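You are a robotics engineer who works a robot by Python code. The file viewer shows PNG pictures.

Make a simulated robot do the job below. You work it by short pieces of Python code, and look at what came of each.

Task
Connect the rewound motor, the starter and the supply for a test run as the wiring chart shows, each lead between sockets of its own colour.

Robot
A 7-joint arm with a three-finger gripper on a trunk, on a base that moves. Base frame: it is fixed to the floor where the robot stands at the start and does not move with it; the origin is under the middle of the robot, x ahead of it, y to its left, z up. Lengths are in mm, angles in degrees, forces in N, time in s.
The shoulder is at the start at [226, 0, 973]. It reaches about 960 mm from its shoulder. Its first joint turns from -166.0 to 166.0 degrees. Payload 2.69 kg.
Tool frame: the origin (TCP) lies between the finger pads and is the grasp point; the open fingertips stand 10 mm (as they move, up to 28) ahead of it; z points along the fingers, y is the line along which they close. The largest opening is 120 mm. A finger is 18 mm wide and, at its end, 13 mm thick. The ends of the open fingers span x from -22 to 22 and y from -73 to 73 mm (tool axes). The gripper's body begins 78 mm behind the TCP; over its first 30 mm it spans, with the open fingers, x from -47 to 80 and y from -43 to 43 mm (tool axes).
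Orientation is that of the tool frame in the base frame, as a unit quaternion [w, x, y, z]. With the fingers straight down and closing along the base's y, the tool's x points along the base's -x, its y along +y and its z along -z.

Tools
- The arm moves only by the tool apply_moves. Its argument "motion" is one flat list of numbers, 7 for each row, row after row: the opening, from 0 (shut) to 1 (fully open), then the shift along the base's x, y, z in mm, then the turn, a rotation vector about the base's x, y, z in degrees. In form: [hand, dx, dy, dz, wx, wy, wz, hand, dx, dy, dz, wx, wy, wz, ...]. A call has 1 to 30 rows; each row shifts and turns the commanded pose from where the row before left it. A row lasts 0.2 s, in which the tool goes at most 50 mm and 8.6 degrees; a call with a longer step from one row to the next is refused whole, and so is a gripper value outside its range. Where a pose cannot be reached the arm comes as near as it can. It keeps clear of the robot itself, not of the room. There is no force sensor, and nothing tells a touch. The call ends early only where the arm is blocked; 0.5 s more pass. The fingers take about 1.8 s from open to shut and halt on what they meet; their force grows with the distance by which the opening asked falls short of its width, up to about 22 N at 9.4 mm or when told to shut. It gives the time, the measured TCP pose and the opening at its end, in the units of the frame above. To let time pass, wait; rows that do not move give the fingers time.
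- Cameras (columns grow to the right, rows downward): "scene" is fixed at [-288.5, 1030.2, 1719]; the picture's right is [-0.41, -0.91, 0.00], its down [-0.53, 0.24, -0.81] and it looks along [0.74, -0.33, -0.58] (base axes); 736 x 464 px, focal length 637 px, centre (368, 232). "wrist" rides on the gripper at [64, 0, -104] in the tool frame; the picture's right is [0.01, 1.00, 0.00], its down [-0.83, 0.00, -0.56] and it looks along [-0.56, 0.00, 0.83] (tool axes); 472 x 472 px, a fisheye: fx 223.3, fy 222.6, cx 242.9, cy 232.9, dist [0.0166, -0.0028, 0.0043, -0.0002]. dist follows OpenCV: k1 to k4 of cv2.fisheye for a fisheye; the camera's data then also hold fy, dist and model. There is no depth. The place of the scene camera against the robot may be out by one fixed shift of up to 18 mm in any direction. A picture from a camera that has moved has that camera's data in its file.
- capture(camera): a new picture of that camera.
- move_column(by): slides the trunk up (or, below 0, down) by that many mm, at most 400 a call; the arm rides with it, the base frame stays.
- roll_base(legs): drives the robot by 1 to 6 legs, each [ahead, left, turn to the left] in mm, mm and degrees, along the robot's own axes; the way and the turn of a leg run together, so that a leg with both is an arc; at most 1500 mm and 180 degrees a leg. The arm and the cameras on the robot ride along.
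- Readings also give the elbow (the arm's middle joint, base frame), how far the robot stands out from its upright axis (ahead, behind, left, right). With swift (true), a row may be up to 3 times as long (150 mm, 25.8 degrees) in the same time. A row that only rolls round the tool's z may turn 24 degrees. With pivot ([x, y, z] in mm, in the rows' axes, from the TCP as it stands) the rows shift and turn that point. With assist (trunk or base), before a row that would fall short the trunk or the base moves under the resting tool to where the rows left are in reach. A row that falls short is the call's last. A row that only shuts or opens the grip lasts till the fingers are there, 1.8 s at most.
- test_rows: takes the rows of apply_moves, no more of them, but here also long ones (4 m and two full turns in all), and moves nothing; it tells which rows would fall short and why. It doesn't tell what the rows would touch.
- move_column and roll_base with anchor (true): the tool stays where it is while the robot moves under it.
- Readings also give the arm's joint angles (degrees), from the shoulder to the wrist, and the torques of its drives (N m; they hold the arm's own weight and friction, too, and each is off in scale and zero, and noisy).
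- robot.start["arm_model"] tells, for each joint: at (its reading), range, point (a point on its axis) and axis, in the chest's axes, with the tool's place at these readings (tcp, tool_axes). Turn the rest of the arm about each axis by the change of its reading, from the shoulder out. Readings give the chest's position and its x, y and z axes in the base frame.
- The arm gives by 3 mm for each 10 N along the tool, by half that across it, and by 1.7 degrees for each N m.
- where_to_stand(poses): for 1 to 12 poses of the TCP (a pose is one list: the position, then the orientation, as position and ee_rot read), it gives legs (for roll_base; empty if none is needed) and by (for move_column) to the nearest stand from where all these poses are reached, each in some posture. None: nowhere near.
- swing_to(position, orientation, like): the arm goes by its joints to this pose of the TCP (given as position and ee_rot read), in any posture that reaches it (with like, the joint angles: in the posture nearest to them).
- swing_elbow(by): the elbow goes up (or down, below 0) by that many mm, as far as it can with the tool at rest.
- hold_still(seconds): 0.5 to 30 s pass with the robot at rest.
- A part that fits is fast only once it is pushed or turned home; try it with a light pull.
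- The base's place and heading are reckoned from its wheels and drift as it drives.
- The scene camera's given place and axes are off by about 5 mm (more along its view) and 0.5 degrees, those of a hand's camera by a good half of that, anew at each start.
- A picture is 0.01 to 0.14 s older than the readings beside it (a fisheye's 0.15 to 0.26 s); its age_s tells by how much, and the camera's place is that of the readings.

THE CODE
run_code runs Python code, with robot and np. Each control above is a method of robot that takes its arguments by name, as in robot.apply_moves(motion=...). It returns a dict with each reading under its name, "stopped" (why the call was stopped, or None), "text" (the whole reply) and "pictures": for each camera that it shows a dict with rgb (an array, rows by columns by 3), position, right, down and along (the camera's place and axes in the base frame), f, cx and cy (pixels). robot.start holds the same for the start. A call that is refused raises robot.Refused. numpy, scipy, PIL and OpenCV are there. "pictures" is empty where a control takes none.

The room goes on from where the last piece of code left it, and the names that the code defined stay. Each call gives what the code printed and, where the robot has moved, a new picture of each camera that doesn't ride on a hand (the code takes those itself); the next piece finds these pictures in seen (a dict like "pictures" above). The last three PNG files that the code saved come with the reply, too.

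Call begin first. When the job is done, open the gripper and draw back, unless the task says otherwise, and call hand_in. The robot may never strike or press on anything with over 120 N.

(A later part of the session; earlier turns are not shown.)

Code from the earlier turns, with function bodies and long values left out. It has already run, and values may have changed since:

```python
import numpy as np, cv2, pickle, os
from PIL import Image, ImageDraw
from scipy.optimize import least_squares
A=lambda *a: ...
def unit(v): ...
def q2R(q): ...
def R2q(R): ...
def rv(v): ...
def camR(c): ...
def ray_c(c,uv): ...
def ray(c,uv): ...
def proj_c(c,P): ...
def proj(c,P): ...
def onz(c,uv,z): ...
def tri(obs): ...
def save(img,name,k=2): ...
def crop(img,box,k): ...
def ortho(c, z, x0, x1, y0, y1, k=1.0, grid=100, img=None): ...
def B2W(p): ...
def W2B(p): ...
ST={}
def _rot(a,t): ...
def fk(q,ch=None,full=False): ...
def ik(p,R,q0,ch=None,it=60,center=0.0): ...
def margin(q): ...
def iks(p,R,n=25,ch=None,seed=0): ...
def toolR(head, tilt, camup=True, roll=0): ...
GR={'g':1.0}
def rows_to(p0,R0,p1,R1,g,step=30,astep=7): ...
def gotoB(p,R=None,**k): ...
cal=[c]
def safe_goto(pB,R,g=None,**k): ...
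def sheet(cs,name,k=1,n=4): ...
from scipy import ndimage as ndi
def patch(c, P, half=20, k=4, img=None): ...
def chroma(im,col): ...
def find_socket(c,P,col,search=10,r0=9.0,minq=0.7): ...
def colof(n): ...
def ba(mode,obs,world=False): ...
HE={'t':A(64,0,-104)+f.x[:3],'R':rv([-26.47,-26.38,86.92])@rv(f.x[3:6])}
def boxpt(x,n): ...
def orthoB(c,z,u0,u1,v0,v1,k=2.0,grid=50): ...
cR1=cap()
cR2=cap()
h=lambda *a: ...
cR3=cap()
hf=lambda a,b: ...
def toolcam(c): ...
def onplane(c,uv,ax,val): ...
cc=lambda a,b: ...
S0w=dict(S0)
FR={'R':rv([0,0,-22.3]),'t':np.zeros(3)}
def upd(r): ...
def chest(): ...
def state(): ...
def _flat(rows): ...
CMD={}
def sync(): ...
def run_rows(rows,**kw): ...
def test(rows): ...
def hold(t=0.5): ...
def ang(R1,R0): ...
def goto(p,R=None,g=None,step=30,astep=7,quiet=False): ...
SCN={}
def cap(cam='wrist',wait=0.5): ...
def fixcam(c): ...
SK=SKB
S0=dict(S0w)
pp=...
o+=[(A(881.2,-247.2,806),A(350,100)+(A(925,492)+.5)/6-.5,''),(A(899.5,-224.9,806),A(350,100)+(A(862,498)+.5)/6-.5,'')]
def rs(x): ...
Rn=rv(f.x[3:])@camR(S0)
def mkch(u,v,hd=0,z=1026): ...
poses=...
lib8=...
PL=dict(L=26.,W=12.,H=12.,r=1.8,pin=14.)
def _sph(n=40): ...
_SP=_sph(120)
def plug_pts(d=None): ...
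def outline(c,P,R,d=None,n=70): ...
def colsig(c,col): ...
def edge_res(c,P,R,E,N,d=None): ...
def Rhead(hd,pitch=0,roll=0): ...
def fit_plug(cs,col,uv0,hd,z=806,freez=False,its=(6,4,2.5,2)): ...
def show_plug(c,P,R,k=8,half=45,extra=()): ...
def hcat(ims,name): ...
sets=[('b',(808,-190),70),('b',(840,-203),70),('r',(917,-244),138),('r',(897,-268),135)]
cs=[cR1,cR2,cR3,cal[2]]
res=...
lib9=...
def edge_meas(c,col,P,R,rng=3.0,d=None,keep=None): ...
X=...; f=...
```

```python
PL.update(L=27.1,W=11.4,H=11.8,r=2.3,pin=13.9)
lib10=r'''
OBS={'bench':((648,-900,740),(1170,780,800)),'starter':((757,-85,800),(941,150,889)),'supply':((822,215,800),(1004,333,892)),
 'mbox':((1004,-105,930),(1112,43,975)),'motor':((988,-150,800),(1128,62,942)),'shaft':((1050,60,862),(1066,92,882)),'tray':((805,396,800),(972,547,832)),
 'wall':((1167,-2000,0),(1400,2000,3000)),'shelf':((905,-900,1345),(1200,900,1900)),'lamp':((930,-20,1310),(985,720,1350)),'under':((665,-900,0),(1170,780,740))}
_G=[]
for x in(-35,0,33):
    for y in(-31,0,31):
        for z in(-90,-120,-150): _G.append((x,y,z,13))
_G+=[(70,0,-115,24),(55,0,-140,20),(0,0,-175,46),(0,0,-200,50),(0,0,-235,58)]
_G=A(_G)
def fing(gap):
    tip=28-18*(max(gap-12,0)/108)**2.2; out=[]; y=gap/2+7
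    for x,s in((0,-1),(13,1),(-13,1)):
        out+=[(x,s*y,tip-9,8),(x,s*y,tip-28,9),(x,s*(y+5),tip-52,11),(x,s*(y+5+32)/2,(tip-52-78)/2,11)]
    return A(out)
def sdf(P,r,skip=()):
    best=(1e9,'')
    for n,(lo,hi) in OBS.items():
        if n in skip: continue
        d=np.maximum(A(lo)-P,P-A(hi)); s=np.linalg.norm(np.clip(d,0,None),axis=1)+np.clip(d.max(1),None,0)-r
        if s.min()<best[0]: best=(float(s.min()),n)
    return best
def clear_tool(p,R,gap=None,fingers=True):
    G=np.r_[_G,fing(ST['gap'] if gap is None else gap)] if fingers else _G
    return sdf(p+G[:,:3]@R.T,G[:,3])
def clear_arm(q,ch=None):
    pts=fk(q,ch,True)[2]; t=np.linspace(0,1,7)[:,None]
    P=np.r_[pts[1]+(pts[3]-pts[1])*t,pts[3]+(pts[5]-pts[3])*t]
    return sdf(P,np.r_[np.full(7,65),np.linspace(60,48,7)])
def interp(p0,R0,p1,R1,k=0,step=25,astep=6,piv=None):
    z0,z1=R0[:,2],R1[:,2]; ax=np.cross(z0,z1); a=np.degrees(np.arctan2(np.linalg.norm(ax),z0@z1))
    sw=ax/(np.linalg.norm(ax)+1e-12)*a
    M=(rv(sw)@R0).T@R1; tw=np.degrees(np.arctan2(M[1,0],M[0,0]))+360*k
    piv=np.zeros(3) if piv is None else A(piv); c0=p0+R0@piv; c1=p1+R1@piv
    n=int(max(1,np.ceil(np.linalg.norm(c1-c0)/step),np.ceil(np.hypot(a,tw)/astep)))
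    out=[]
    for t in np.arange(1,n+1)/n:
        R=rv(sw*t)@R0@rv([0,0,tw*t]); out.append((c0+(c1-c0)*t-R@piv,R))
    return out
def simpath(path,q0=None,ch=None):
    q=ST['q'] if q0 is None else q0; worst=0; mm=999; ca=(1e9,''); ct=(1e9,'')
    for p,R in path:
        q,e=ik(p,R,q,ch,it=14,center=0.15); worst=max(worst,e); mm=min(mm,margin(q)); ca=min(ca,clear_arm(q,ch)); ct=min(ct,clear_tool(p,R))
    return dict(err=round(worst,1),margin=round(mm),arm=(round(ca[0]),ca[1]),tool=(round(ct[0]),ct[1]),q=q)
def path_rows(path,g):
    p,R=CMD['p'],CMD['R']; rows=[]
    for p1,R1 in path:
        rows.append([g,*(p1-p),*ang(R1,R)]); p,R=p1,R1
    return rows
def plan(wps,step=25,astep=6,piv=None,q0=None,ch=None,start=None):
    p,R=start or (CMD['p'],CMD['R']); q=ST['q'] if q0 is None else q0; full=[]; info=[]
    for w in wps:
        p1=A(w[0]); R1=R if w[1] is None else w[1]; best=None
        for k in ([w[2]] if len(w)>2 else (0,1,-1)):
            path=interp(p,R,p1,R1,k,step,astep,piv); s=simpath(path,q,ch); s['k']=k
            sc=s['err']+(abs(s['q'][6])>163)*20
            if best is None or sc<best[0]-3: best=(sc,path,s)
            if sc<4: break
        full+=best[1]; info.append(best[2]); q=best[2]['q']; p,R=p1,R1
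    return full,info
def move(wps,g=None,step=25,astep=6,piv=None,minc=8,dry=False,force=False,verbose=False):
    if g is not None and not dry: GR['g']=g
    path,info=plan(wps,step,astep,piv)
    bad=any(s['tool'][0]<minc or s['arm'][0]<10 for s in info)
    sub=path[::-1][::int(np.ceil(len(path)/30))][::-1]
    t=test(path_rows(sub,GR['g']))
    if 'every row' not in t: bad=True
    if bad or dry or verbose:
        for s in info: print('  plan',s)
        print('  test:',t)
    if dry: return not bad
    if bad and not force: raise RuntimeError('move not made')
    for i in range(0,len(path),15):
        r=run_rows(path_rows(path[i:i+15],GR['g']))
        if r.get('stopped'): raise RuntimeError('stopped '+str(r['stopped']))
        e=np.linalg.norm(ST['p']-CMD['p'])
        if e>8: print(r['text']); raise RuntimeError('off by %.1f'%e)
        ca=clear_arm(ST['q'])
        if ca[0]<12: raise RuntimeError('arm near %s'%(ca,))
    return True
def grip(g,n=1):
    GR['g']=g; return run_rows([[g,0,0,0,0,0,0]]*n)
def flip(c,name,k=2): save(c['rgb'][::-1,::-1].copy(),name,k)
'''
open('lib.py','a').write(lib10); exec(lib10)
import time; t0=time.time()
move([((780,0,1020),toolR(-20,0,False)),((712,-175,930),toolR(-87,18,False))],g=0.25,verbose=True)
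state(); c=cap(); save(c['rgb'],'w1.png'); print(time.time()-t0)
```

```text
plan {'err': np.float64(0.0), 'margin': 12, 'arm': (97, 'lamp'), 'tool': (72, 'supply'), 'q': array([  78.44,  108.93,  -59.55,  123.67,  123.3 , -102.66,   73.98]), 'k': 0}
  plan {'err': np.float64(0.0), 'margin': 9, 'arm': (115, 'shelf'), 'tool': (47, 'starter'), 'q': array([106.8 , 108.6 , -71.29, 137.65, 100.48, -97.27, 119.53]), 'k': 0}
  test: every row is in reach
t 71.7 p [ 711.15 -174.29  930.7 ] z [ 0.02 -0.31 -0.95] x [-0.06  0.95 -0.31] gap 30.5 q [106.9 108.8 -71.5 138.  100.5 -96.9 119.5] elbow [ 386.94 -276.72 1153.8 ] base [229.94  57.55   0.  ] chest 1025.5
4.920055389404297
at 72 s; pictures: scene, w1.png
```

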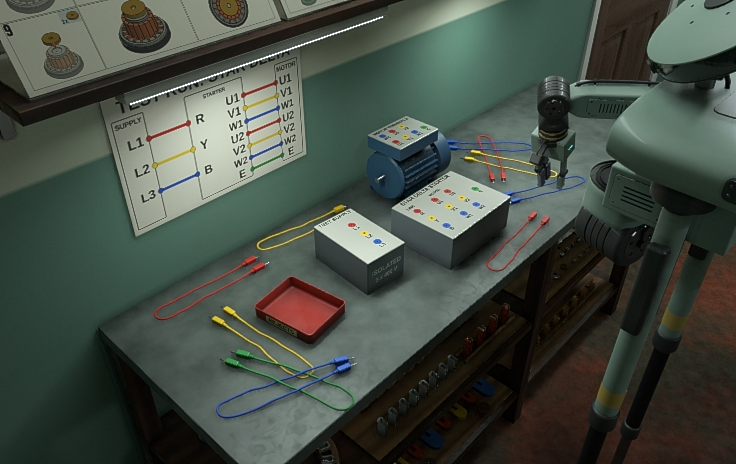

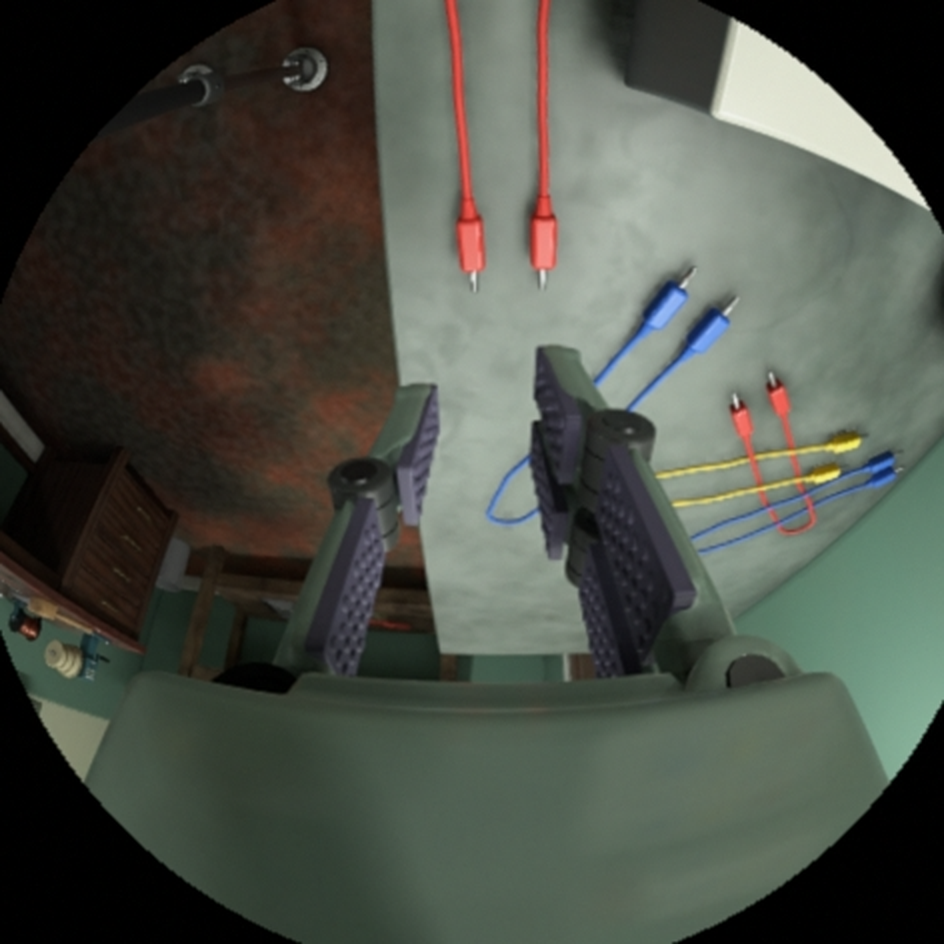

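```python
lib11=r'''
ZP=805.7; TIP=27.5; PHI=18.
def hv(hd): return A(np.cos(np.radians(hd)),np.sin(np.radians(hd)),0)
def grasp_pose(x,c=0.7,s0=-2.5,phi=None):
    phi=PHI if phi is None else phi
    R=toolR(x[3],phi,False); F=A(x[:3])+s0*hv(x[3])+A(0,0,-5.8+c+22*np.sin(np.radians(phi)))
    return F-TIP*R[:,2],R
def in_tool(c,P,R): return c['tR'].T@(P-c['tp']),c['tR'].T@R
'''
open('lib.py','a').write(lib11); exec(lib11)
x,e,n=fit_plug([c],'r',(706,-167),-87,ZP); print(x,e,n)
p,R=grasp_pose(x,c=25); move([(p,R)],g=22/120,minc=5)
c1=cap(); x,e,n=fit_plug([c1],'r',x[:2],x[3],ZP); print(x,e,n, fit_plug([c,c1],'r',x[:2],x[3],ZP,True))
ims=[show_plug(c1,x[:3],Rhead(x[3]),5,45)]
for cc_ in [7,5,4,3,2,1,0,-1]:
    p,R=grasp_pose(x,c=cc_); goto(p,R,step=8); c2=cap()
    y,e,n=fit_plug([c2],'r',x[:2],x[3],ZP,its=(3,2))
    P,Rp=in_tool(c2,y[:3],Rhead(y[3]))
    print(cc_,'read-cmd',ST['p']-p,'fit-x',y-x,round(e,2),n,'px',proj(c2,y[:3]),'tau',ST['tau'])
ims.append(show_plug(c2,y[:3],Rhead(y[3]),5,45)); hcat(ims,'w1.png')
p,R=grasp_pose(x,c=3); goto(p,R)
```

```text
[ 703.49 -168.22  805.7   -82.49] 0.2950887711085114 [56]
[ 703.41 -166.26  805.7   -83.44] 0.23067339564526718 [55] (array([ 703.54, -167.92,  804.76,  -83.26]), 0.3925658193943685, [56, 55])
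7 read-cmd [ 1.28  0.96 -0.55] fit-x [ 0.41 -0.95 -0.    0.06] 0.3 [55] px [240.83 201.86] tau [-0.17 14.39  6.68 -2.95 -0.47 -0.28 -0.04]
5 read-cmd [-0.15  2.74 -0.65] fit-x [-1.02  0.67 -0.    0.1 ] 0.3 [55] px [240.79 204.17] tau [-0.25 14.44  6.56 -2.83 -0.49 -0.27 -0.03]
4 read-cmd [-1.13  2.71 -0.75] fit-x [-1.31 -0.02 -0.    0.29] 0.29 [54] px [241.7  206.07] tau [-0.5  14.31  6.51 -2.81 -0.51 -0.26 -0.01]
3 read-cmd [ 0.23  1.29 -1.75] fit-x [ 0.06 -0.74 -0.    0.19] 0.29 [54] px [241.81 207.44] tau [-0.38 14.35  6.63 -2.7  -0.51 -0.29 -0.02]
2 read-cmd [-0.67  2.52 -1.25] fit-x [-0.78 -0.07 -0.    0.34] 0.36 [54] px [241.8  208.56] tau [-0.2  14.26  6.66 -2.69 -0.49 -0.28 -0.02]
1 read-cmd [-0.38  2.19 -0.55] fit-x [-0.75 -0.03 -0.    0.41] 0.26 [54] px [241.28 208.54] tau [-0.15 13.3   6.01 -2.41 -0.51 -0.14  0.01]
0 read-cmd [-0.38  2.19  0.45] fit-x [-0.61 -0.2  -0.    0.55] 0.3 [54] px [241.35 208.71] tau [-0.26 12.86  5.47 -2.26 -0.2  -0.05 -0.02]
-1 read-cmd [0.65 2.31 1.75] fit-x [ 0.2  -0.54  0.    0.32] 0.33 [54] px [241.01 208.72] tau [-0.35 13.28  4.68 -1.67  0.12 -0.12 -0.03]
at 83 s; pictures: scene, w1.png
```

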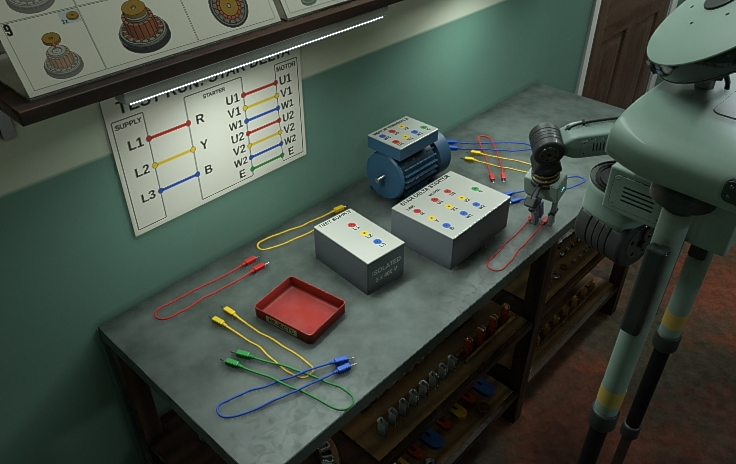

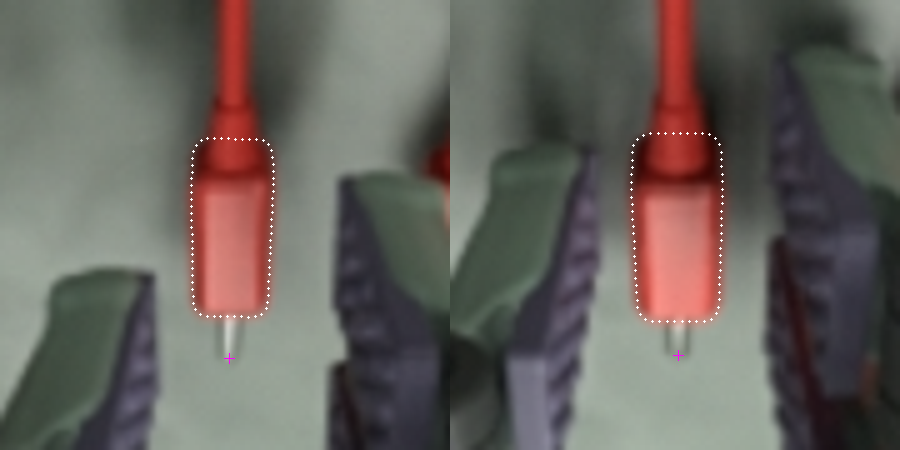

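```python
lib12=r'''
TIP=28.08
def shift(d,step=8,**k): return goto(CMD['p']+A(d),CMD['R'],step=step,quiet=True,**k)
def anchor():
    # make CMD agree with the reading (bookkeeping only)
    CMD['p']=ST['p'].copy()
def lower_on(col,x,s0=-2.5,phi=None,lift=0.4,start=4.5,z=None,verbose=True):
    z=ZP if z is None else z
    # x: plug estimate (u,v,z,heading); the hand hovers above it
    p,R=grasp_pose(x,start+5,s0,phi); goto(p,R,step=10)
    for it in range(3):
        c=cap(); x,e,n=fit_plug([c],col,x[:2],x[3],z,its=(4,2.5,2))
        if e>0.8 or n[0]<25: raise RuntimeError('bad fit %s %s %s'%(x,e,n))
        p,R=grasp_pose(x,start,s0,phi); d=p-ST['p']; w=ang(R,ST['R'])
        if it and np.linalg.norm(d[:2])<0.8 and abs(w[2])<1: break
        if it: d[2]=0
        goto(CMD['p']+d,rv([0,0,w[2]])@CMD['R'],step=8,quiet=True)
    def row():
        c=cap(); uv=ref[0]; P=onz(c,uv,z); y,e,n=fit_plug([c],col,P[:2],x[3],z,its=(3,2)); ref[0]=proj(c,y[:3]); return c,y,ref[0][1]
    ref=[proj(c,x[:3])]; c,y,v0=row(); k=proj(c,y[:3]+A(0,0,1))[1]-v0; hist=[]
    for i in range(10):
        shift((0,0,-1)); c,y,v=row(); m=(v-v0)/k; hist.append(round(m,2)); v0=v
        if m<0.45 and i>0: break
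    else: raise RuntimeError('no touch %s'%hist)
    back=(1-max(m,0))+(max(0,1-hist[-2]) if m<0.2 else 0)
    vc=v; shift((0,0,back+lift)); c,y,v=row(); cl=(vc-v)/k
    if cl<0.05: shift((0,0,0.5)); c,y,v=row(); cl=(vc-v)/k
    # plug in the tool frame from the known height of the fingertip over the bench
    up=c['tR'][2]; corner=A(22,0,TIP); d=HE['R']@ray_c(c,ref[0]); t=((5.8-cl)-(HE['t']-corner)@up)/(d@up)
    Pt=HE['t']+d*t; Rt=c['tR'].T@Rhead(y[3])
    if verbose: print('steps',hist,'clear',round(cl,2),'plug in tool',Pt,'s0',round(float((A(0,0,TIP)-Pt)@Rt[:,0]),1),'yaw',round(float(np.degrees(Rt[1,0])),1))
    return dict(col=col,P=Pt,R=Rt,pic=c,x=y)
'''
open('lib.py','a').write(lib12); exec(lib12)
CMD['p']=CMD['p']+A(-0.2,2.1,-1.0)
H=lower_on('r',x)
grip(0); hold(0.8); c3=cap(); state()
shift((0,0,25)); c4=cap(); state()
hcat([show_plug(toolcam(k),H['P'],H['R'],6,45) for k in (H['pic'],c3,c4)],'w1.png')
```

```text
steps [np.float64(0.89), np.float64(0.23)] clear 1.1 plug in tool [ 1.24 -0.36 29.96] s0 0.6 yaw -0.1
t 90.6 p [ 702.74 -157.65  835.6 ] z [ 0.04 -0.31 -0.95] x [-0.12  0.94 -0.31] gap 12.2 q [104.9 104.1 -86.7 145.8  85.7 -90.4 124.3] elbow [ 399.42 -286.6  1114.5 ] base [229.94  57.55   0.  ] chest 1024.5
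t 92.3 p [ 700.61 -156.78  861.8 ] z [ 0.04 -0.31 -0.95] x [-0.12  0.94 -0.31] gap 12.2 q [105.9 105.2 -81.6 145.4  90.2 -92.1 123. ] elbow [ 393.48 -282.65 1122.5 ] base [229.94  57.55   0.  ] chest 1024.5
at 92 s; pictures: scene, w1.png
```

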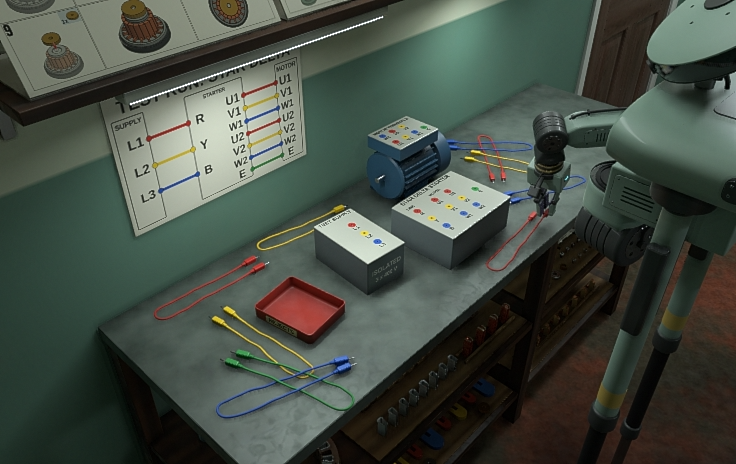

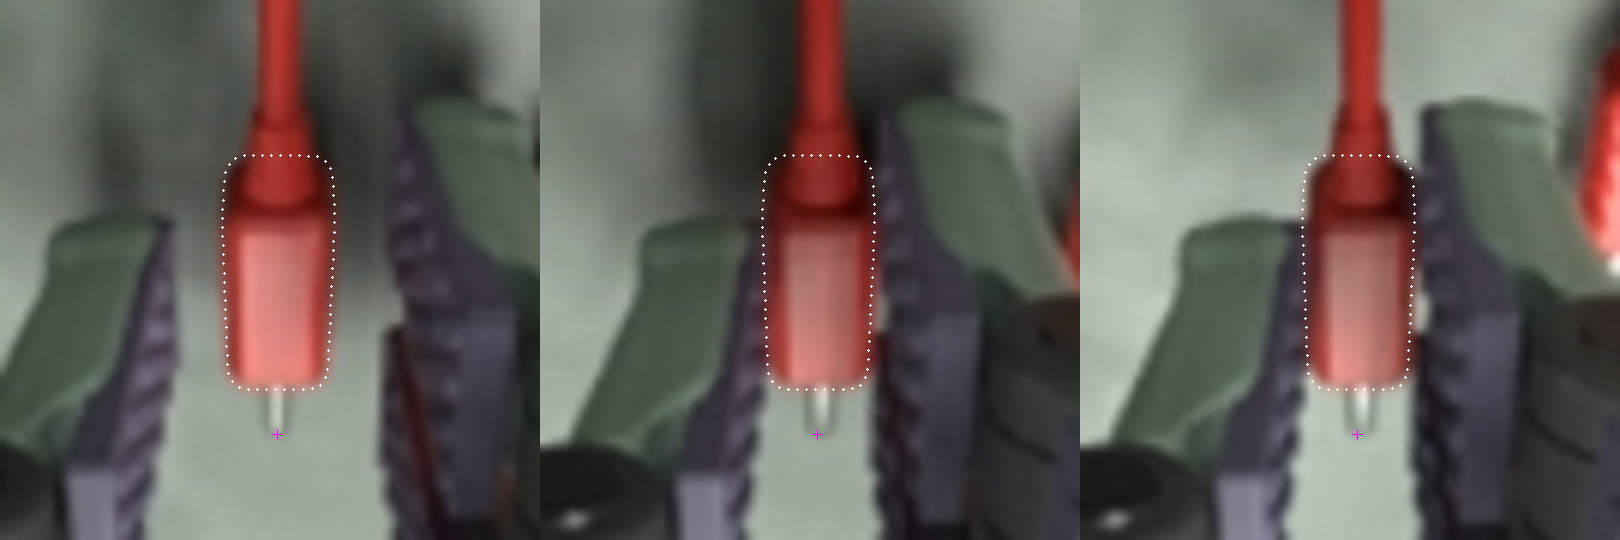

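```python
lib13=r'''
def lower_on(col,x,s0=-2.5,phi=None,start=4.,z=None,verbose=True):
    z=ZP if z is None else z
    p,R=grasp_pose(x,start+5,s0,phi); goto(p,R,step=10)
    for it in range(3):
        c=cap(); x,e,n=fit_plug([c],col,x[:2],x[3],z,its=(4,2.5,2))
        if e>0.8 or n[0]<25: raise RuntimeError('bad fit %s %s %s'%(x,e,n))
        p,R=grasp_pose(x,start,s0,phi); d=p-ST['p']; w=ang(R,ST['R'])
        if it and np.linalg.norm(d[:2])<0.8 and abs(w[2])<1: break
        if it: d[2]=0
        goto(CMD['p']+d,rv([0,0,w[2]])@CMD['R'],step=8,quiet=True)
    ref=[proj(c,x[:3])]
    def row(dz):
        shift((0,0,dz),step=3); c=cap(); y,e,n=fit_plug([c],col,x[:2],x[3],z,its=(4,3,2)); ref[0]=proj(c,y[:3]); return c,y,ref[0][1]
    k=proj(c,x[:3]+A(0,0,1))[1]-ref[0][1]; hist=[]
    c,y,v0=row(-start-0.5)
    for i in range(4):
        c,y,v=row(-2); m=(v-v0)/k; hist.append(round(float(m),2)); v0=v
        if m<0.6: break
    else: raise RuntimeError('no touch %s'%hist)
    vc=v; c,y,v=row(1.6); cl=max((vc-v)/k,0)
    up=c['tR'][2]; corner=A(22,0,TIP); d=HE['R']@ray_c(c,ref[0]); t=((5.8-cl)-(HE['t']-corner)@up)/(d@up)
    Pt=HE['t']+d*t; Rt=c['tR'].T@Rhead(y[3])
    if verbose: print('steps',hist,'clear',round(cl,2),'tip z',round((c['tp']+c['tR']@corner)[2],1),'plug in tool',Pt,'s0',round(float((A(0,0,TIP)-Pt)@Rt[:,0]),1),'yaw',round(float(np.degrees(Rt[1,0])),1))
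    return dict(col=col,P=Pt,R=Rt,pic=c,x=y)
'''
open('lib.py','a').write(lib13); exec(lib13)
shift((0,0,-25)); grip(22/120); hold(0.5)
c=cap(); x,e,n=fit_plug([c],'r',x[:2],x[3],ZP); print(x,e,n)
H=lower_on('r',x)
grip(0); hold(0.8); c3=cap(); state()
shift((0,0,25)); c4=cap(); state()
hcat([show_plug(toolcam(k),H['P'],H['R'],6,45) for k in (H['pic'],c3,c4)],'w1.png')
```

```text
[ 702.56 -165.59  805.7   -82.96] 0.33023598417869104 [55]
steps [0.07] clear 0.04 tip z 800.4 plug in tool [-1.42  0.12 29.69] s0 -1.9 yaw -0.3
t 102.7 p [ 701.18 -153.55  833.  ] z [ 0.04 -0.31 -0.95] x [-0.12  0.94 -0.31] gap 12.0 q [105.1 104.  -86.8 146.5  85.3 -90.2 124.4] elbow [ 396.32 -287.05 1114.3 ] base [229.94  57.55   0.  ] chest 1024.1
t 104.5 p [ 699.38 -155.3   857.3 ] z [ 0.04 -0.31 -0.95] x [-0.12  0.94 -0.31] gap 12.0 q [106.2 105.  -81.9 145.9  89.8 -91.8 122.8] elbow [ 393.11 -283.79 1120.3 ] base [229.94  57.55   0.  ] chest 1024.1
at 104 s; pictures: scene, w1.png
```

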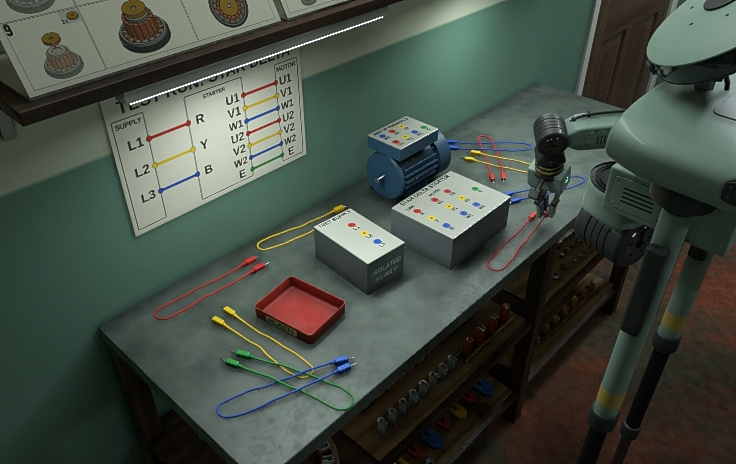

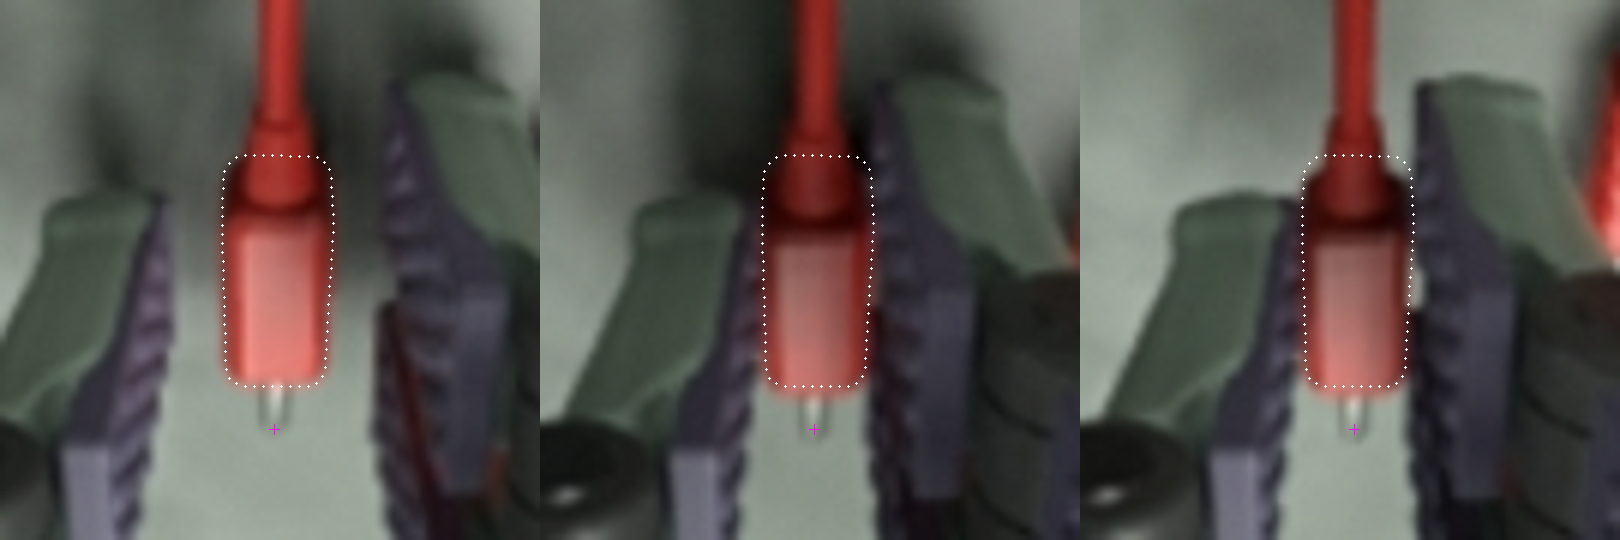

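```python
lib14=r'''
def refit_hand(H,c,free_h=False,verbose=True):
    tc=toolcam(c); P0,R0=H['P'].copy(),H['R'].copy(); x=np.zeros(3)
    pose=lambda x:(P0+R0@A(x[0],x[1],0),R0@rv([0,0,x[2]]))
    for rng in (4,2.5,2):
        E,N=edge_meas(tc,H['col'],*pose(x),rng)
        f=least_squares(lambda y:np.r_[edge_res(tc,*pose(y),E,N),y[2]*0.15],x+1e-3,loss='soft_l1',f_scale=0.3); x=f.x
    H['P'],H['R']=pose(x)
    if verbose: print('refit ds,dy,dyaw',x,'rms',round(float(np.sqrt(np.mean(f.fun**2))),2),len(E),'P',H['P'],'axis',H['R'][:,0])
    return H
def tipT(H): return H['P']+H['R'][:,0]*(PL['L']/2+PL['pin'])
def ins_R(H,hd):
    a=H['R'][:,0]; th=np.degrees(np.arctan2(-a[0],a[2])); R=toolR(hd,th)
    w=R@a; ax=np.cross(w,A(0,0,-1)); return rv(np.degrees(ax))@R
def ins_pose(H,S,hd,dz):
    R=ins_R(H,hd); return S+A(0,0,dz)-R@tipT(H),R
def scene_crop(P,name,half=70,k=7):
    sc=cap('scene',0); u=proj(sc,P); im=crop(sc['rgb'],(int(u[0])-half,int(u[1])-int(half*.8),int(u[0])+half,int(u[1])+int(half*.8)),k)
    if name: im.save(name)
    return im
'''
open('lib.py','a').write(lib14); exec(lib14)
refit_hand(H,c4)
p,R=ins_pose(H,SK['sU1'],80,35)
move([(CMD['p']+A(20,0,120),None),(p+A(-30,-20,30),R),(p,R)],step=20,astep=5,verbose=True)
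state(); c=cap(); flip(c,'w1.png'); scene_crop(SK['sU1'],'w2.png',100,5)
```

```text
refit ds,dy,dyaw [ 1.74 -0.13  0.5 ] rms 0.8 54 P [-3.08 -0.01 30.24] axis [-0.95  0.    0.31]
  plan {'err': np.float64(0.0), 'margin': 2, 'arm': (171, 'starter'), 'tool': (44, 'bench'), 'q': array([ 104.57,  111.12,  -63.74,  134.92,  107.1 , -100.55,  116.61]), 'k': 0}
  plan {'err': np.float64(0.0), 'margin': 14, 'arm': (98, 'bench'), 'tool': (67, 'starter'), 'q': array([ 87.92,  66.41, -66.13, 114.29, 135.82, -77.38, 128.14]), 'k': 0}
  plan {'err': np.float64(0.0), 'margin': 30, 'arm': (64, 'bench'), 'tool': (48, 'starter'), 'q': array([ 83.25,  62.92, -67.59, 112.05, 130.14, -76.26, 127.46]), 'k': 0}
  test: every row is in reach
t 111.3 p [878.76  25.13 963.6 ] z [ 0.16  0.94 -0.31] x [0.05 0.31 0.95] gap 12.0 q [ 86.4  71.1 -75.  112.1 137.7 -69.8 120.8] elbow [ 512.9  -280.83  919.9 ] base [229.94  57.55   0.  ] chest 1024.2
at 112 s; pictures: scene, w1.png, w2.png
```

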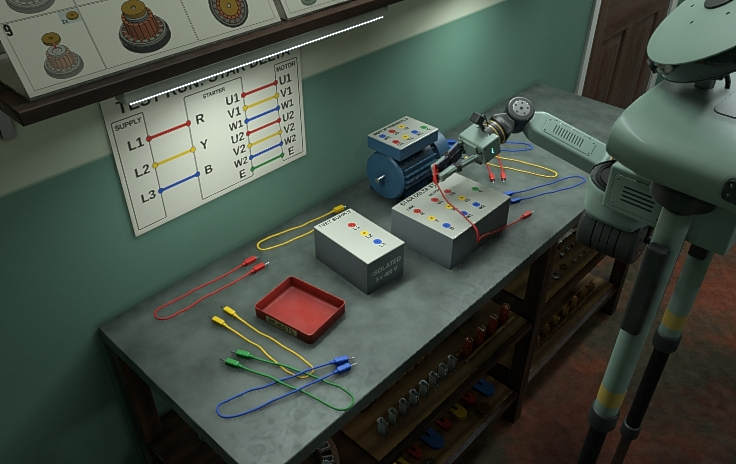

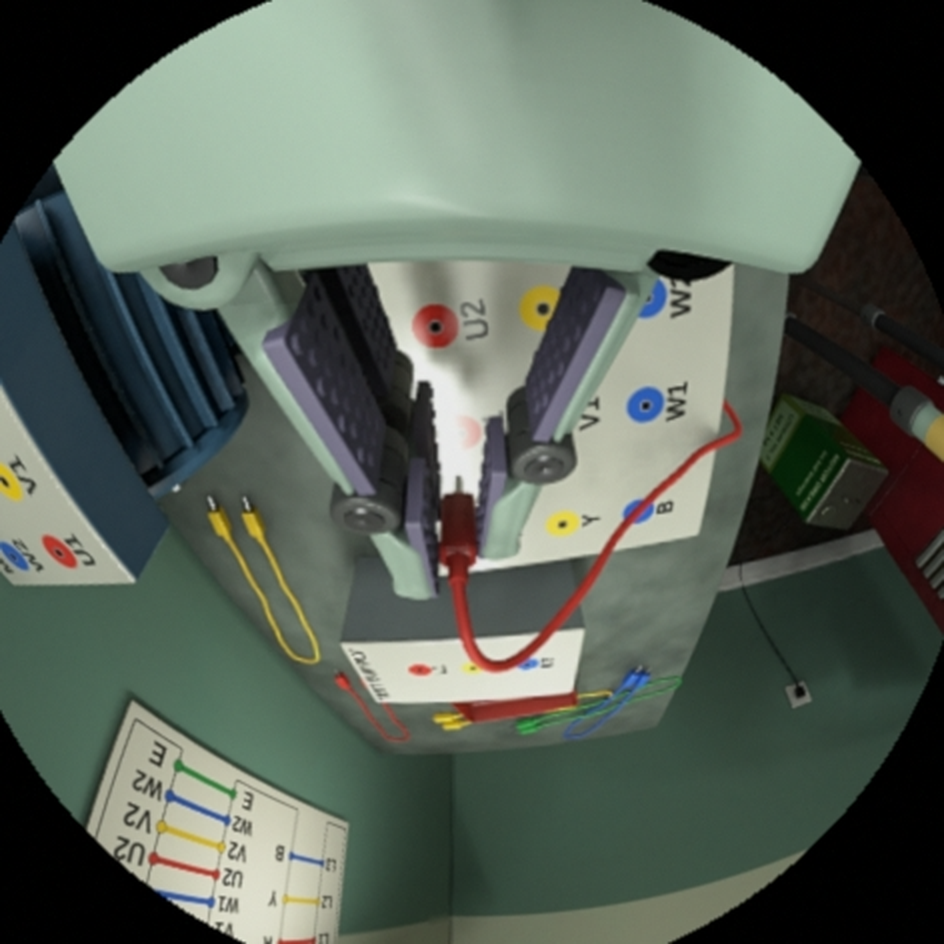

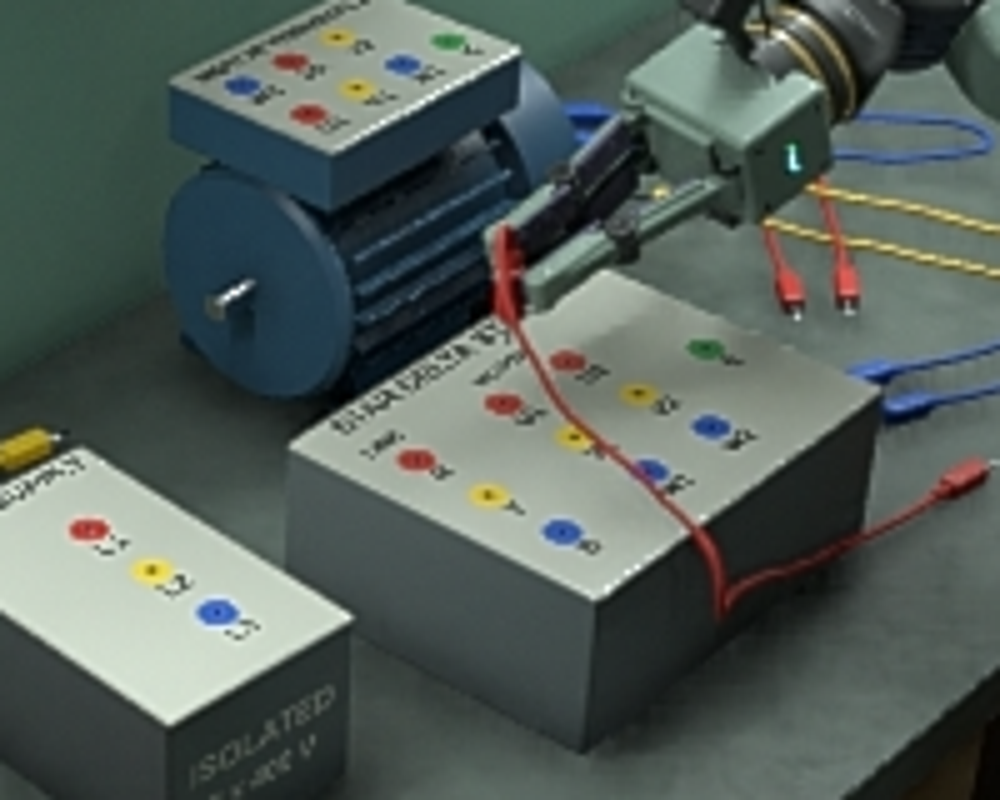

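```python
ML={'mU1':(0,0),'mV1':(0,-36),'mW1':(0,-72),'mE':(0,-108),'mW2':(44,0),'mU2':(44,-36),'mV2':(44,-72)}
f=least_squares(lambda x:np.concatenate([x[:3]+rv([0,0,x[3]])@A(*v,0)-SK[n] for n,v in ML.items()]),[1037,22,974,0.5]); print(f.x,np.abs(f.fun).max())
for n,v in ML.items(): SK[n]=f.x[:3]+rv([0,0,f.x[3]])@A(*v,0)
d=unit((SK['pL2']-SK['pL1'])[:2]); print(d,np.linalg.norm(SK['pL2']-SK['pL1']))
lib15=r'''
FILLED=set()
def localize(c,pre,search=5,verbose=True,sp=1.0,sr=0.12,only=None):
    o=[]
    for n,P in SK.items():
        if n[0] not in pre or n in FILLED or (only and n not in only): continue
        uv=proj(c,P)
        if np.hypot(uv[0]-243,uv[1]-233)>225 or uv[1]>335: continue
        f=find_socket(c,P,colof(n),search=search,r0=8.2)
        if f and f['rms']<0.22 and abs(f['r']-8.2)<0.45: o.append((n,f['uv'],max(f['rms'],0.06)))
    def pose(x): return c['tp']+x[:3],rv(x[3:])@c['tR']
    def res(x):
        p,R=pose(x); t=p+R@HE['t']; Rc=R@HE['R']
        return np.concatenate([(proj_c(c,(SK[n]-t)@Rc)-uv)/(0.06+w) for n,uv,w in o]+[x[:3]/A(sp,sp,min(sp,1.0)),x[3:]/sr])
    f=least_squares(res,np.zeros(6),loss='soft_l1',f_scale=2)
    p,R=pose(f.x); cov=np.linalg.inv(f.jac.T@f.jac)
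    if verbose: print('  loc',[n for n,_,_ in o],'d',f.x,'sd',np.sqrt(np.diag(cov))[:3],'chi',round(float(np.sqrt(np.mean(f.fun**2))),2))
    d=dict(c); d['tp']=p; d['tR']=R; d['n']=len(o); d['sd']=np.sqrt(np.diag(cov))[:3]; return fixcam(d)
def pin_view(H,c,k=12,half=32,extra=()):
    tc=toolcam(c); ex=[c['tR'].T@(Q-c['tp']) for Q in extra]
    return show_plug(tc,H['P'],H['R'],k,half,ex)
'''
open('lib.py','a').write(lib15); exec(lib15)
cl=localize(c,'s'); print('tip - socket',cl['tp']+cl['tR']@tipT(H)-SK['sU1'])
H2=refit_hand(dict(H),c)
hcat([pin_view(H,c),pin_view(H2,c)],'w1.png')
```

```text
[1037.52   22.25  974.19    0.73] 0.9638310611539964
[-1.    0.06] 41.312496322479056
  loc [] d [0. 0. 0. 0. 0. 0.] sd [1. 1. 1.] chi 0.0
tip - socket [-0.78 -0.19 35.53]
refit ds,dy,dyaw [-0.91  0.17  0.77] rms 1.03 54 P [-2.21  0.15 29.95] axis [-0.95  0.02  0.31]
at 112 s; pictures: w1.png
```

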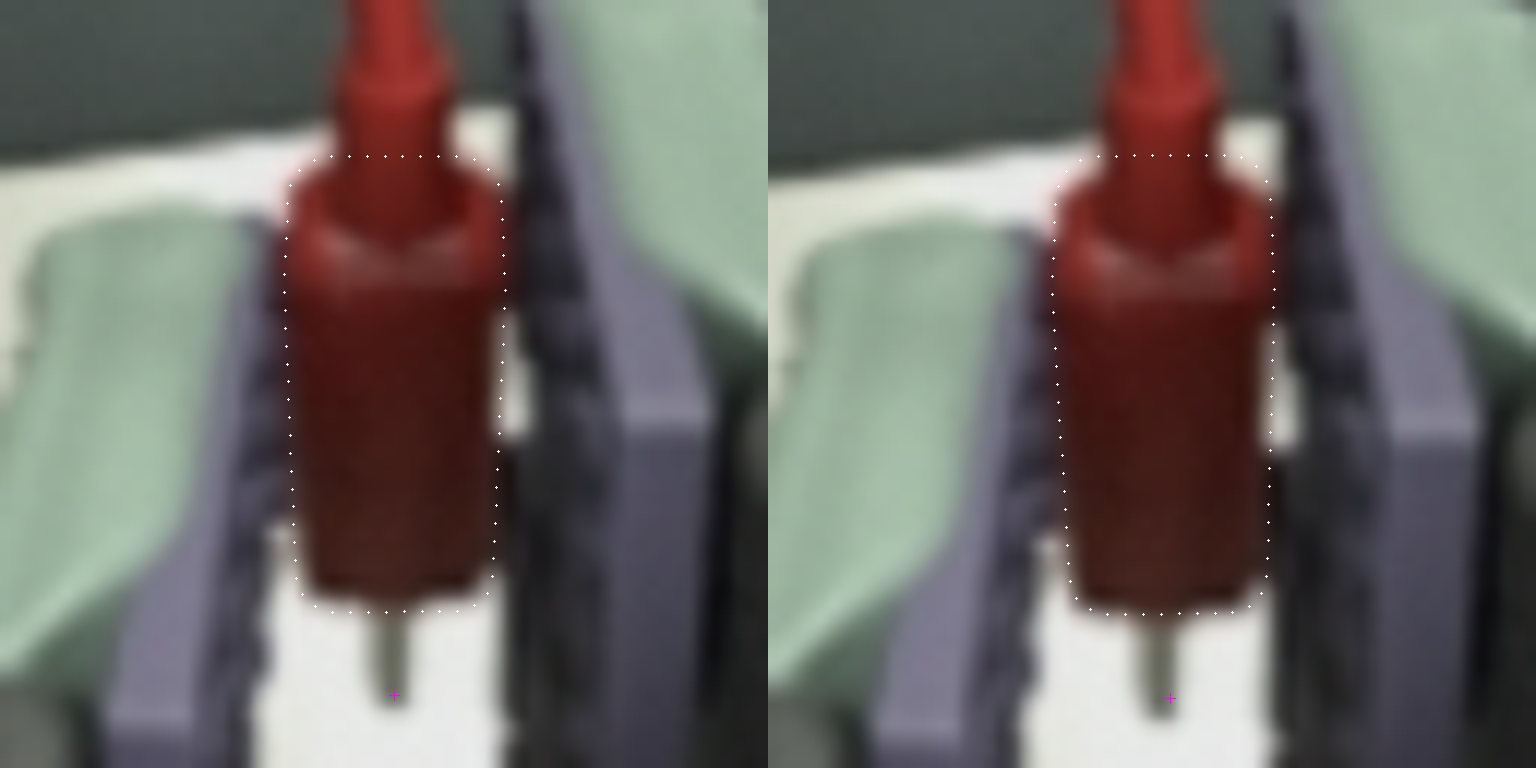

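```python
ims=[]
for n in ['sU2','sW1','sY','sB','sW2','sV2']:
    f=find_socket(c,SK[n],colof(n),search=5,r0=8.2,minq=0.3); print(n,f and {k:np.round(v,2) for k,v in f.items()},SK[n])
    ims.append(Image.fromarray(patch(c,SK[n],18,8)))
hcat(ims,'w1.png')
```

```text
sU2 {'P': array([884.15,   3.78, 888.36]), 'uv': array([253.69, 308.27]), 'r': np.float64(9.1), 'rms': np.float64(0.16), 'q': np.float32(0.85), 'con': np.float64(63.04)} [885.45   2.7  888.36]
sW1 {'P': array([797.7 ,  52.85, 888.36]), 'uv': array([148.64, 268.92]), 'r': np.float64(9.03), 'rms': np.float64(0.1), 'q': np.float32(0.86), 'con': np.float64(68.38)} [800.34  50.79 888.36]
sY {'P': array([838.8 , 119.96, 888.36]), 'uv': array([190.14, 209.45]), 'r': np.float64(8.85), 'rms': np.float64(0.1), 'q': np.float32(0.86), 'con': np.float64(82.84)} [840.87 116.72 888.36]
sB {'P': array([796.19, 119.1 , 888.36]), 'uv': array([152.13, 215.62]), 'r': np.float64(8.89), 'rms': np.float64(0.19), 'q': np.float32(0.46), 'con': np.float64(74.22)} [798.88 115.78 888.36]
sW2 None [801.47   0.8  888.36]
sV2 {'P': array([841.56,   2.92, 888.36]), 'uv': array([199.98, 317.22]), 'r': np.float64(9.02), 'rms': np.float64(0.1), 'q': np.float32(0.75), 'con': np.float64(73.9)} [843.46   1.75 888.36]
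at 112 s; pictures: w1.png
```

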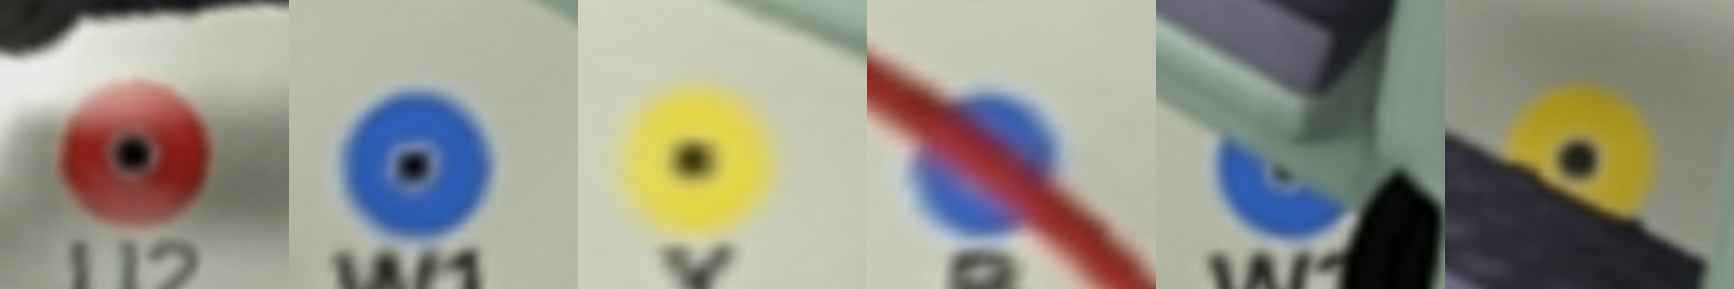

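```python
lib16=r'''
def localize(c,pre,search=6,verbose=True,sp=2.5,sr=0.15,only=None):
    o=[]
    for n,P in SK.items():
        if n[0] not in pre or n in FILLED or (only and n not in only): continue
        uv=proj(c,P)
        if np.hypot(uv[0]-243,uv[1]-233)>225 or uv[1]>335: continue
        f=find_socket(c,P,colof(n),search=search,r0=9.0,minq=0.6)
        if f and f['rms']<0.22 and abs(f['r']-9.0)<0.45: o.append((n,f['uv'],max(f['rms'],0.06)))
    def pose(x): return c['tp']+x[:3],rv(x[3:])@c['tR']
    def res(x):
        p,R=pose(x); t=p+R@HE['t']; Rc=R@HE['R']
        return np.concatenate([(proj_c(c,(SK[n]-t)@Rc)-uv)/(0.06+w) for n,uv,w in o]+[x[:3]/A(sp,sp,1.2),x[3:]/A(sr,sr,0.4)])
    f=least_squares(res,np.zeros(6),loss='soft_l1',f_scale=2)
    p,R=pose(f.x); cov=np.linalg.inv(f.jac.T@f.jac)
    if verbose: print('  loc',[n for n,_,_ in o],'d',f.x,'sd',np.sqrt(np.diag(cov))[:3],'chi',round(float(np.sqrt(np.mean(f.fun**2))),2))
    d=dict(c); d['tp']=p; d['tR']=R; d['n']=len(o); d['sd']=np.sqrt(np.diag(cov))[:3]; return fixcam(d)
def tip_err(H,name,verbose=True,pre=None):
    c=cap(); cl=localize(c,pre or name[0],verbose=verbose); e=cl['tp']+cl['tR']@tipT(H)-SK[name]
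    if verbose: print('  tip-socket',e,'tau',ST['tau'])
    return e,cl
def servo(H,name,dz,tol=0.35,n=5,verbose=True,pre=None):
    for i in range(n):
        e,cl=tip_err(H,name,verbose,pre); d=A(0,0,dz)-e
        if cl['n']==0: raise RuntimeError('no sockets seen')
        if np.linalg.norm(d[:2])<tol and abs(d[2])<1.2: break
        shift(d)
    return e,cl
'''
open('lib.py','a').write(lib16); exec(lib16)
servo(H,'sU1',15,tol=1.5); e,cl=servo(H,'sU1',4)
hcat([pin_view(H,cl,10,45,[SK['sU1']]),scene_crop(SK['sU1']+A(0,0,20),None,45,10)],'w1.png')
```

```text
loc ['sW1', 'sV2', 'sU2', 'sY'] d [ 1.44 -0.25 -2.63 -0.07 -0.06  0.02] sd [0.2  0.19 0.37] chi 0.66
  tip-socket [ 0.7  -0.48 32.88] tau [-0.32 17.39  8.36  2.61  1.83  0.73 -0.06]
  loc ['sW2', 'sW1', 'sY'] d [ 0.84 -0.29 -2.42 -0.06 -0.   -0.02] sd [0.25 0.23 0.43] chi 0.65
  tip-socket [-0.53 -0.14 14.71] tau [-0.18 17.7   8.53  3.18  1.88  0.7  -0.01]
  loc ['sW2', 'sW1', 'sY'] d [ 1.14 -0.38 -2.28 -0.05 -0.01  0.05] sd [0.3  0.3  0.48] chi 0.6
  tip-socket [-0.27 -0.24 14.93] tau [-0.24 17.41  8.43  3.25  1.89  0.68 -0.03]
  loc ['sW2', 'sW1', 'sY'] d [ 0.04 -1.11 -2.59 -0.05 -0.02  0.07] sd [0.24 0.21 0.41] chi 0.65
  tip-socket [-0.31 -0.15  4.19] tau [-0.39 17.27  8.44  3.69  1.9   0.67 -0.04]
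at 116 s; pictures: scene, w1.png
```

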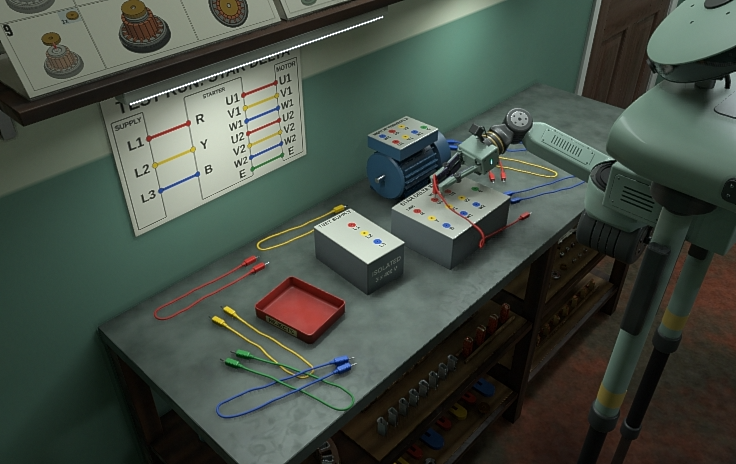

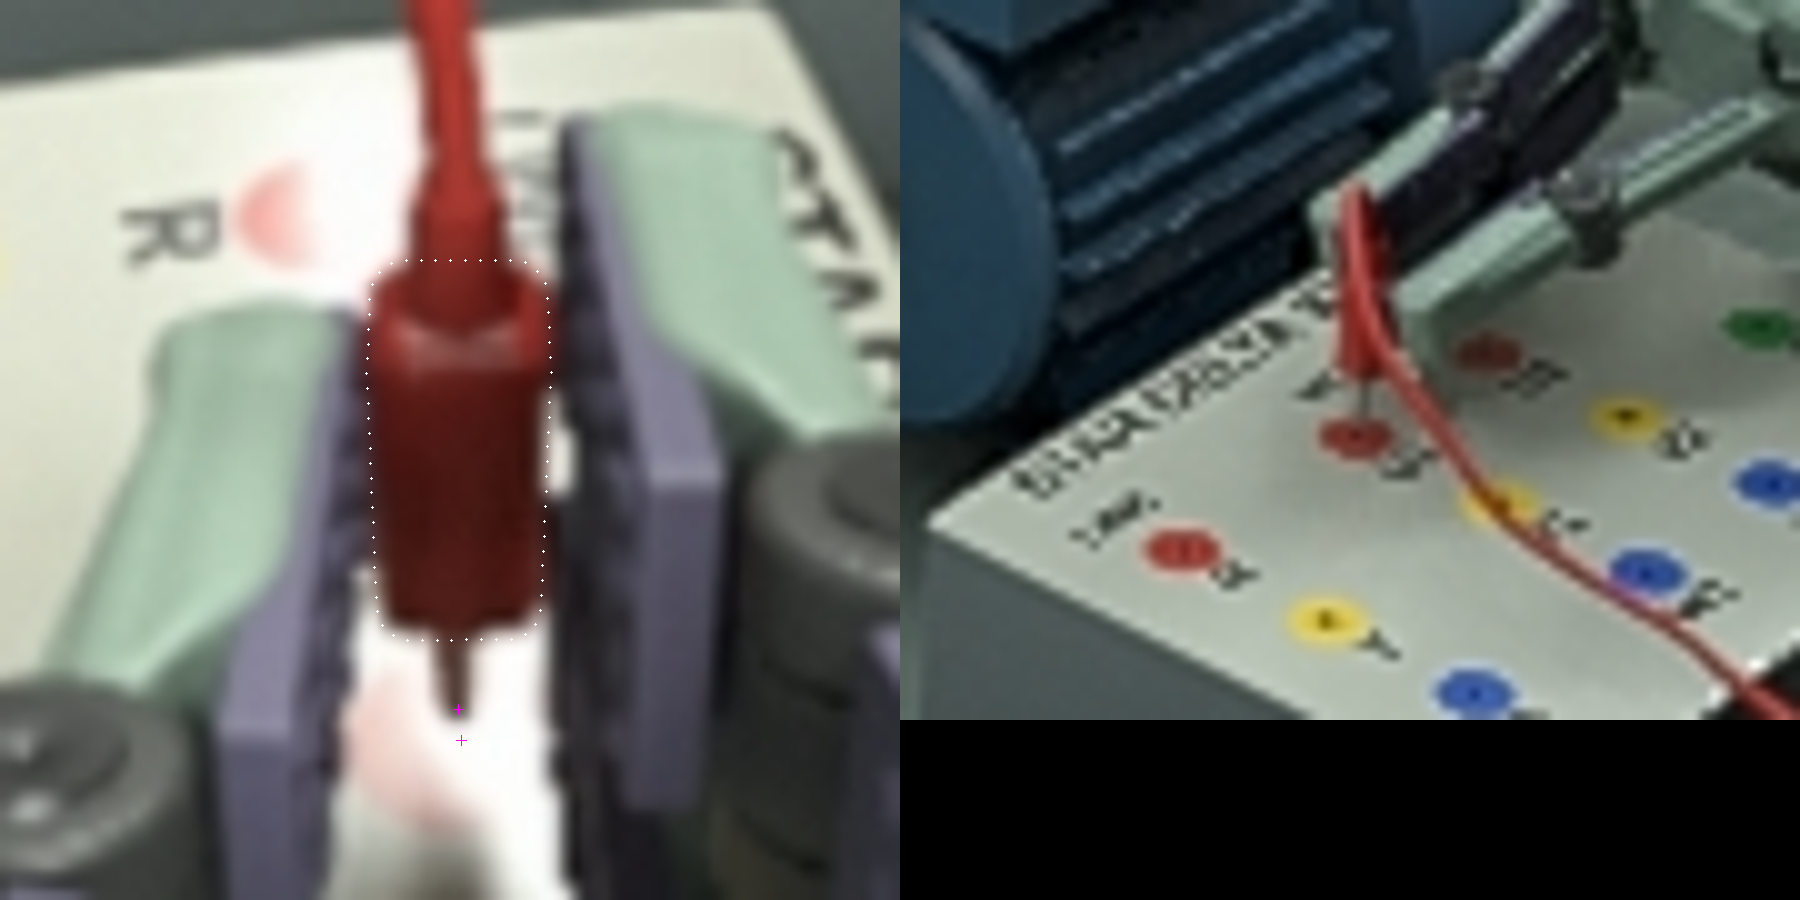

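```python
lib17=r'''
def wrench(t0):
    # outside force on the tool from the change of the joint torques
    p,R,pts,axs=fk(ST['q'],None,True); P=ST['p']+ST['R']@A(0,0,25)
    J=np.cross(axs,(P-pts)/1000); w=A(1,1,1,1.5,3,3,3)
    return -np.linalg.lstsq(J*w[:,None],(ST['tau']-t0)*w,rcond=None)[0]
'''
open('lib.py','a').write(lib17); exec(lib17)
t0=ST['tau'].copy(); z=4.2
for i in range(5):
    shift((0,0,-2),step=2); z-=2; e,cl=tip_err(H,'sU1',False); F=wrench(t0); print(round(z,1),e,cl['n'],'F',F)
    if e[2]-z>1.5: break
hcat([pin_view(H,cl,10,45,[SK['sU1']]),scene_crop(SK['sU1']+A(0,0,20),None,45,10)],'w1.png')
```

```text
2.2 [-0.38  0.03  1.08] 3 F [ 0.16  0.29 -0.11]
0.2 [-0.27  1.13 -0.71] 3 F [ 0.57 -1.2   0.96]
-1.8 [ 0.25  0.27 -2.49] 3 F [ 2.11 -1.91  1.28]
-3.8 [ 0.08  0.34 -3.  ] 3 F [ 2.72 -2.35  2.33]
-5.8 [ 0.13  0.33 -5.28] 3 F [ 2.93 -2.87  2.31]
at 121 s; pictures: scene, w1.png
```

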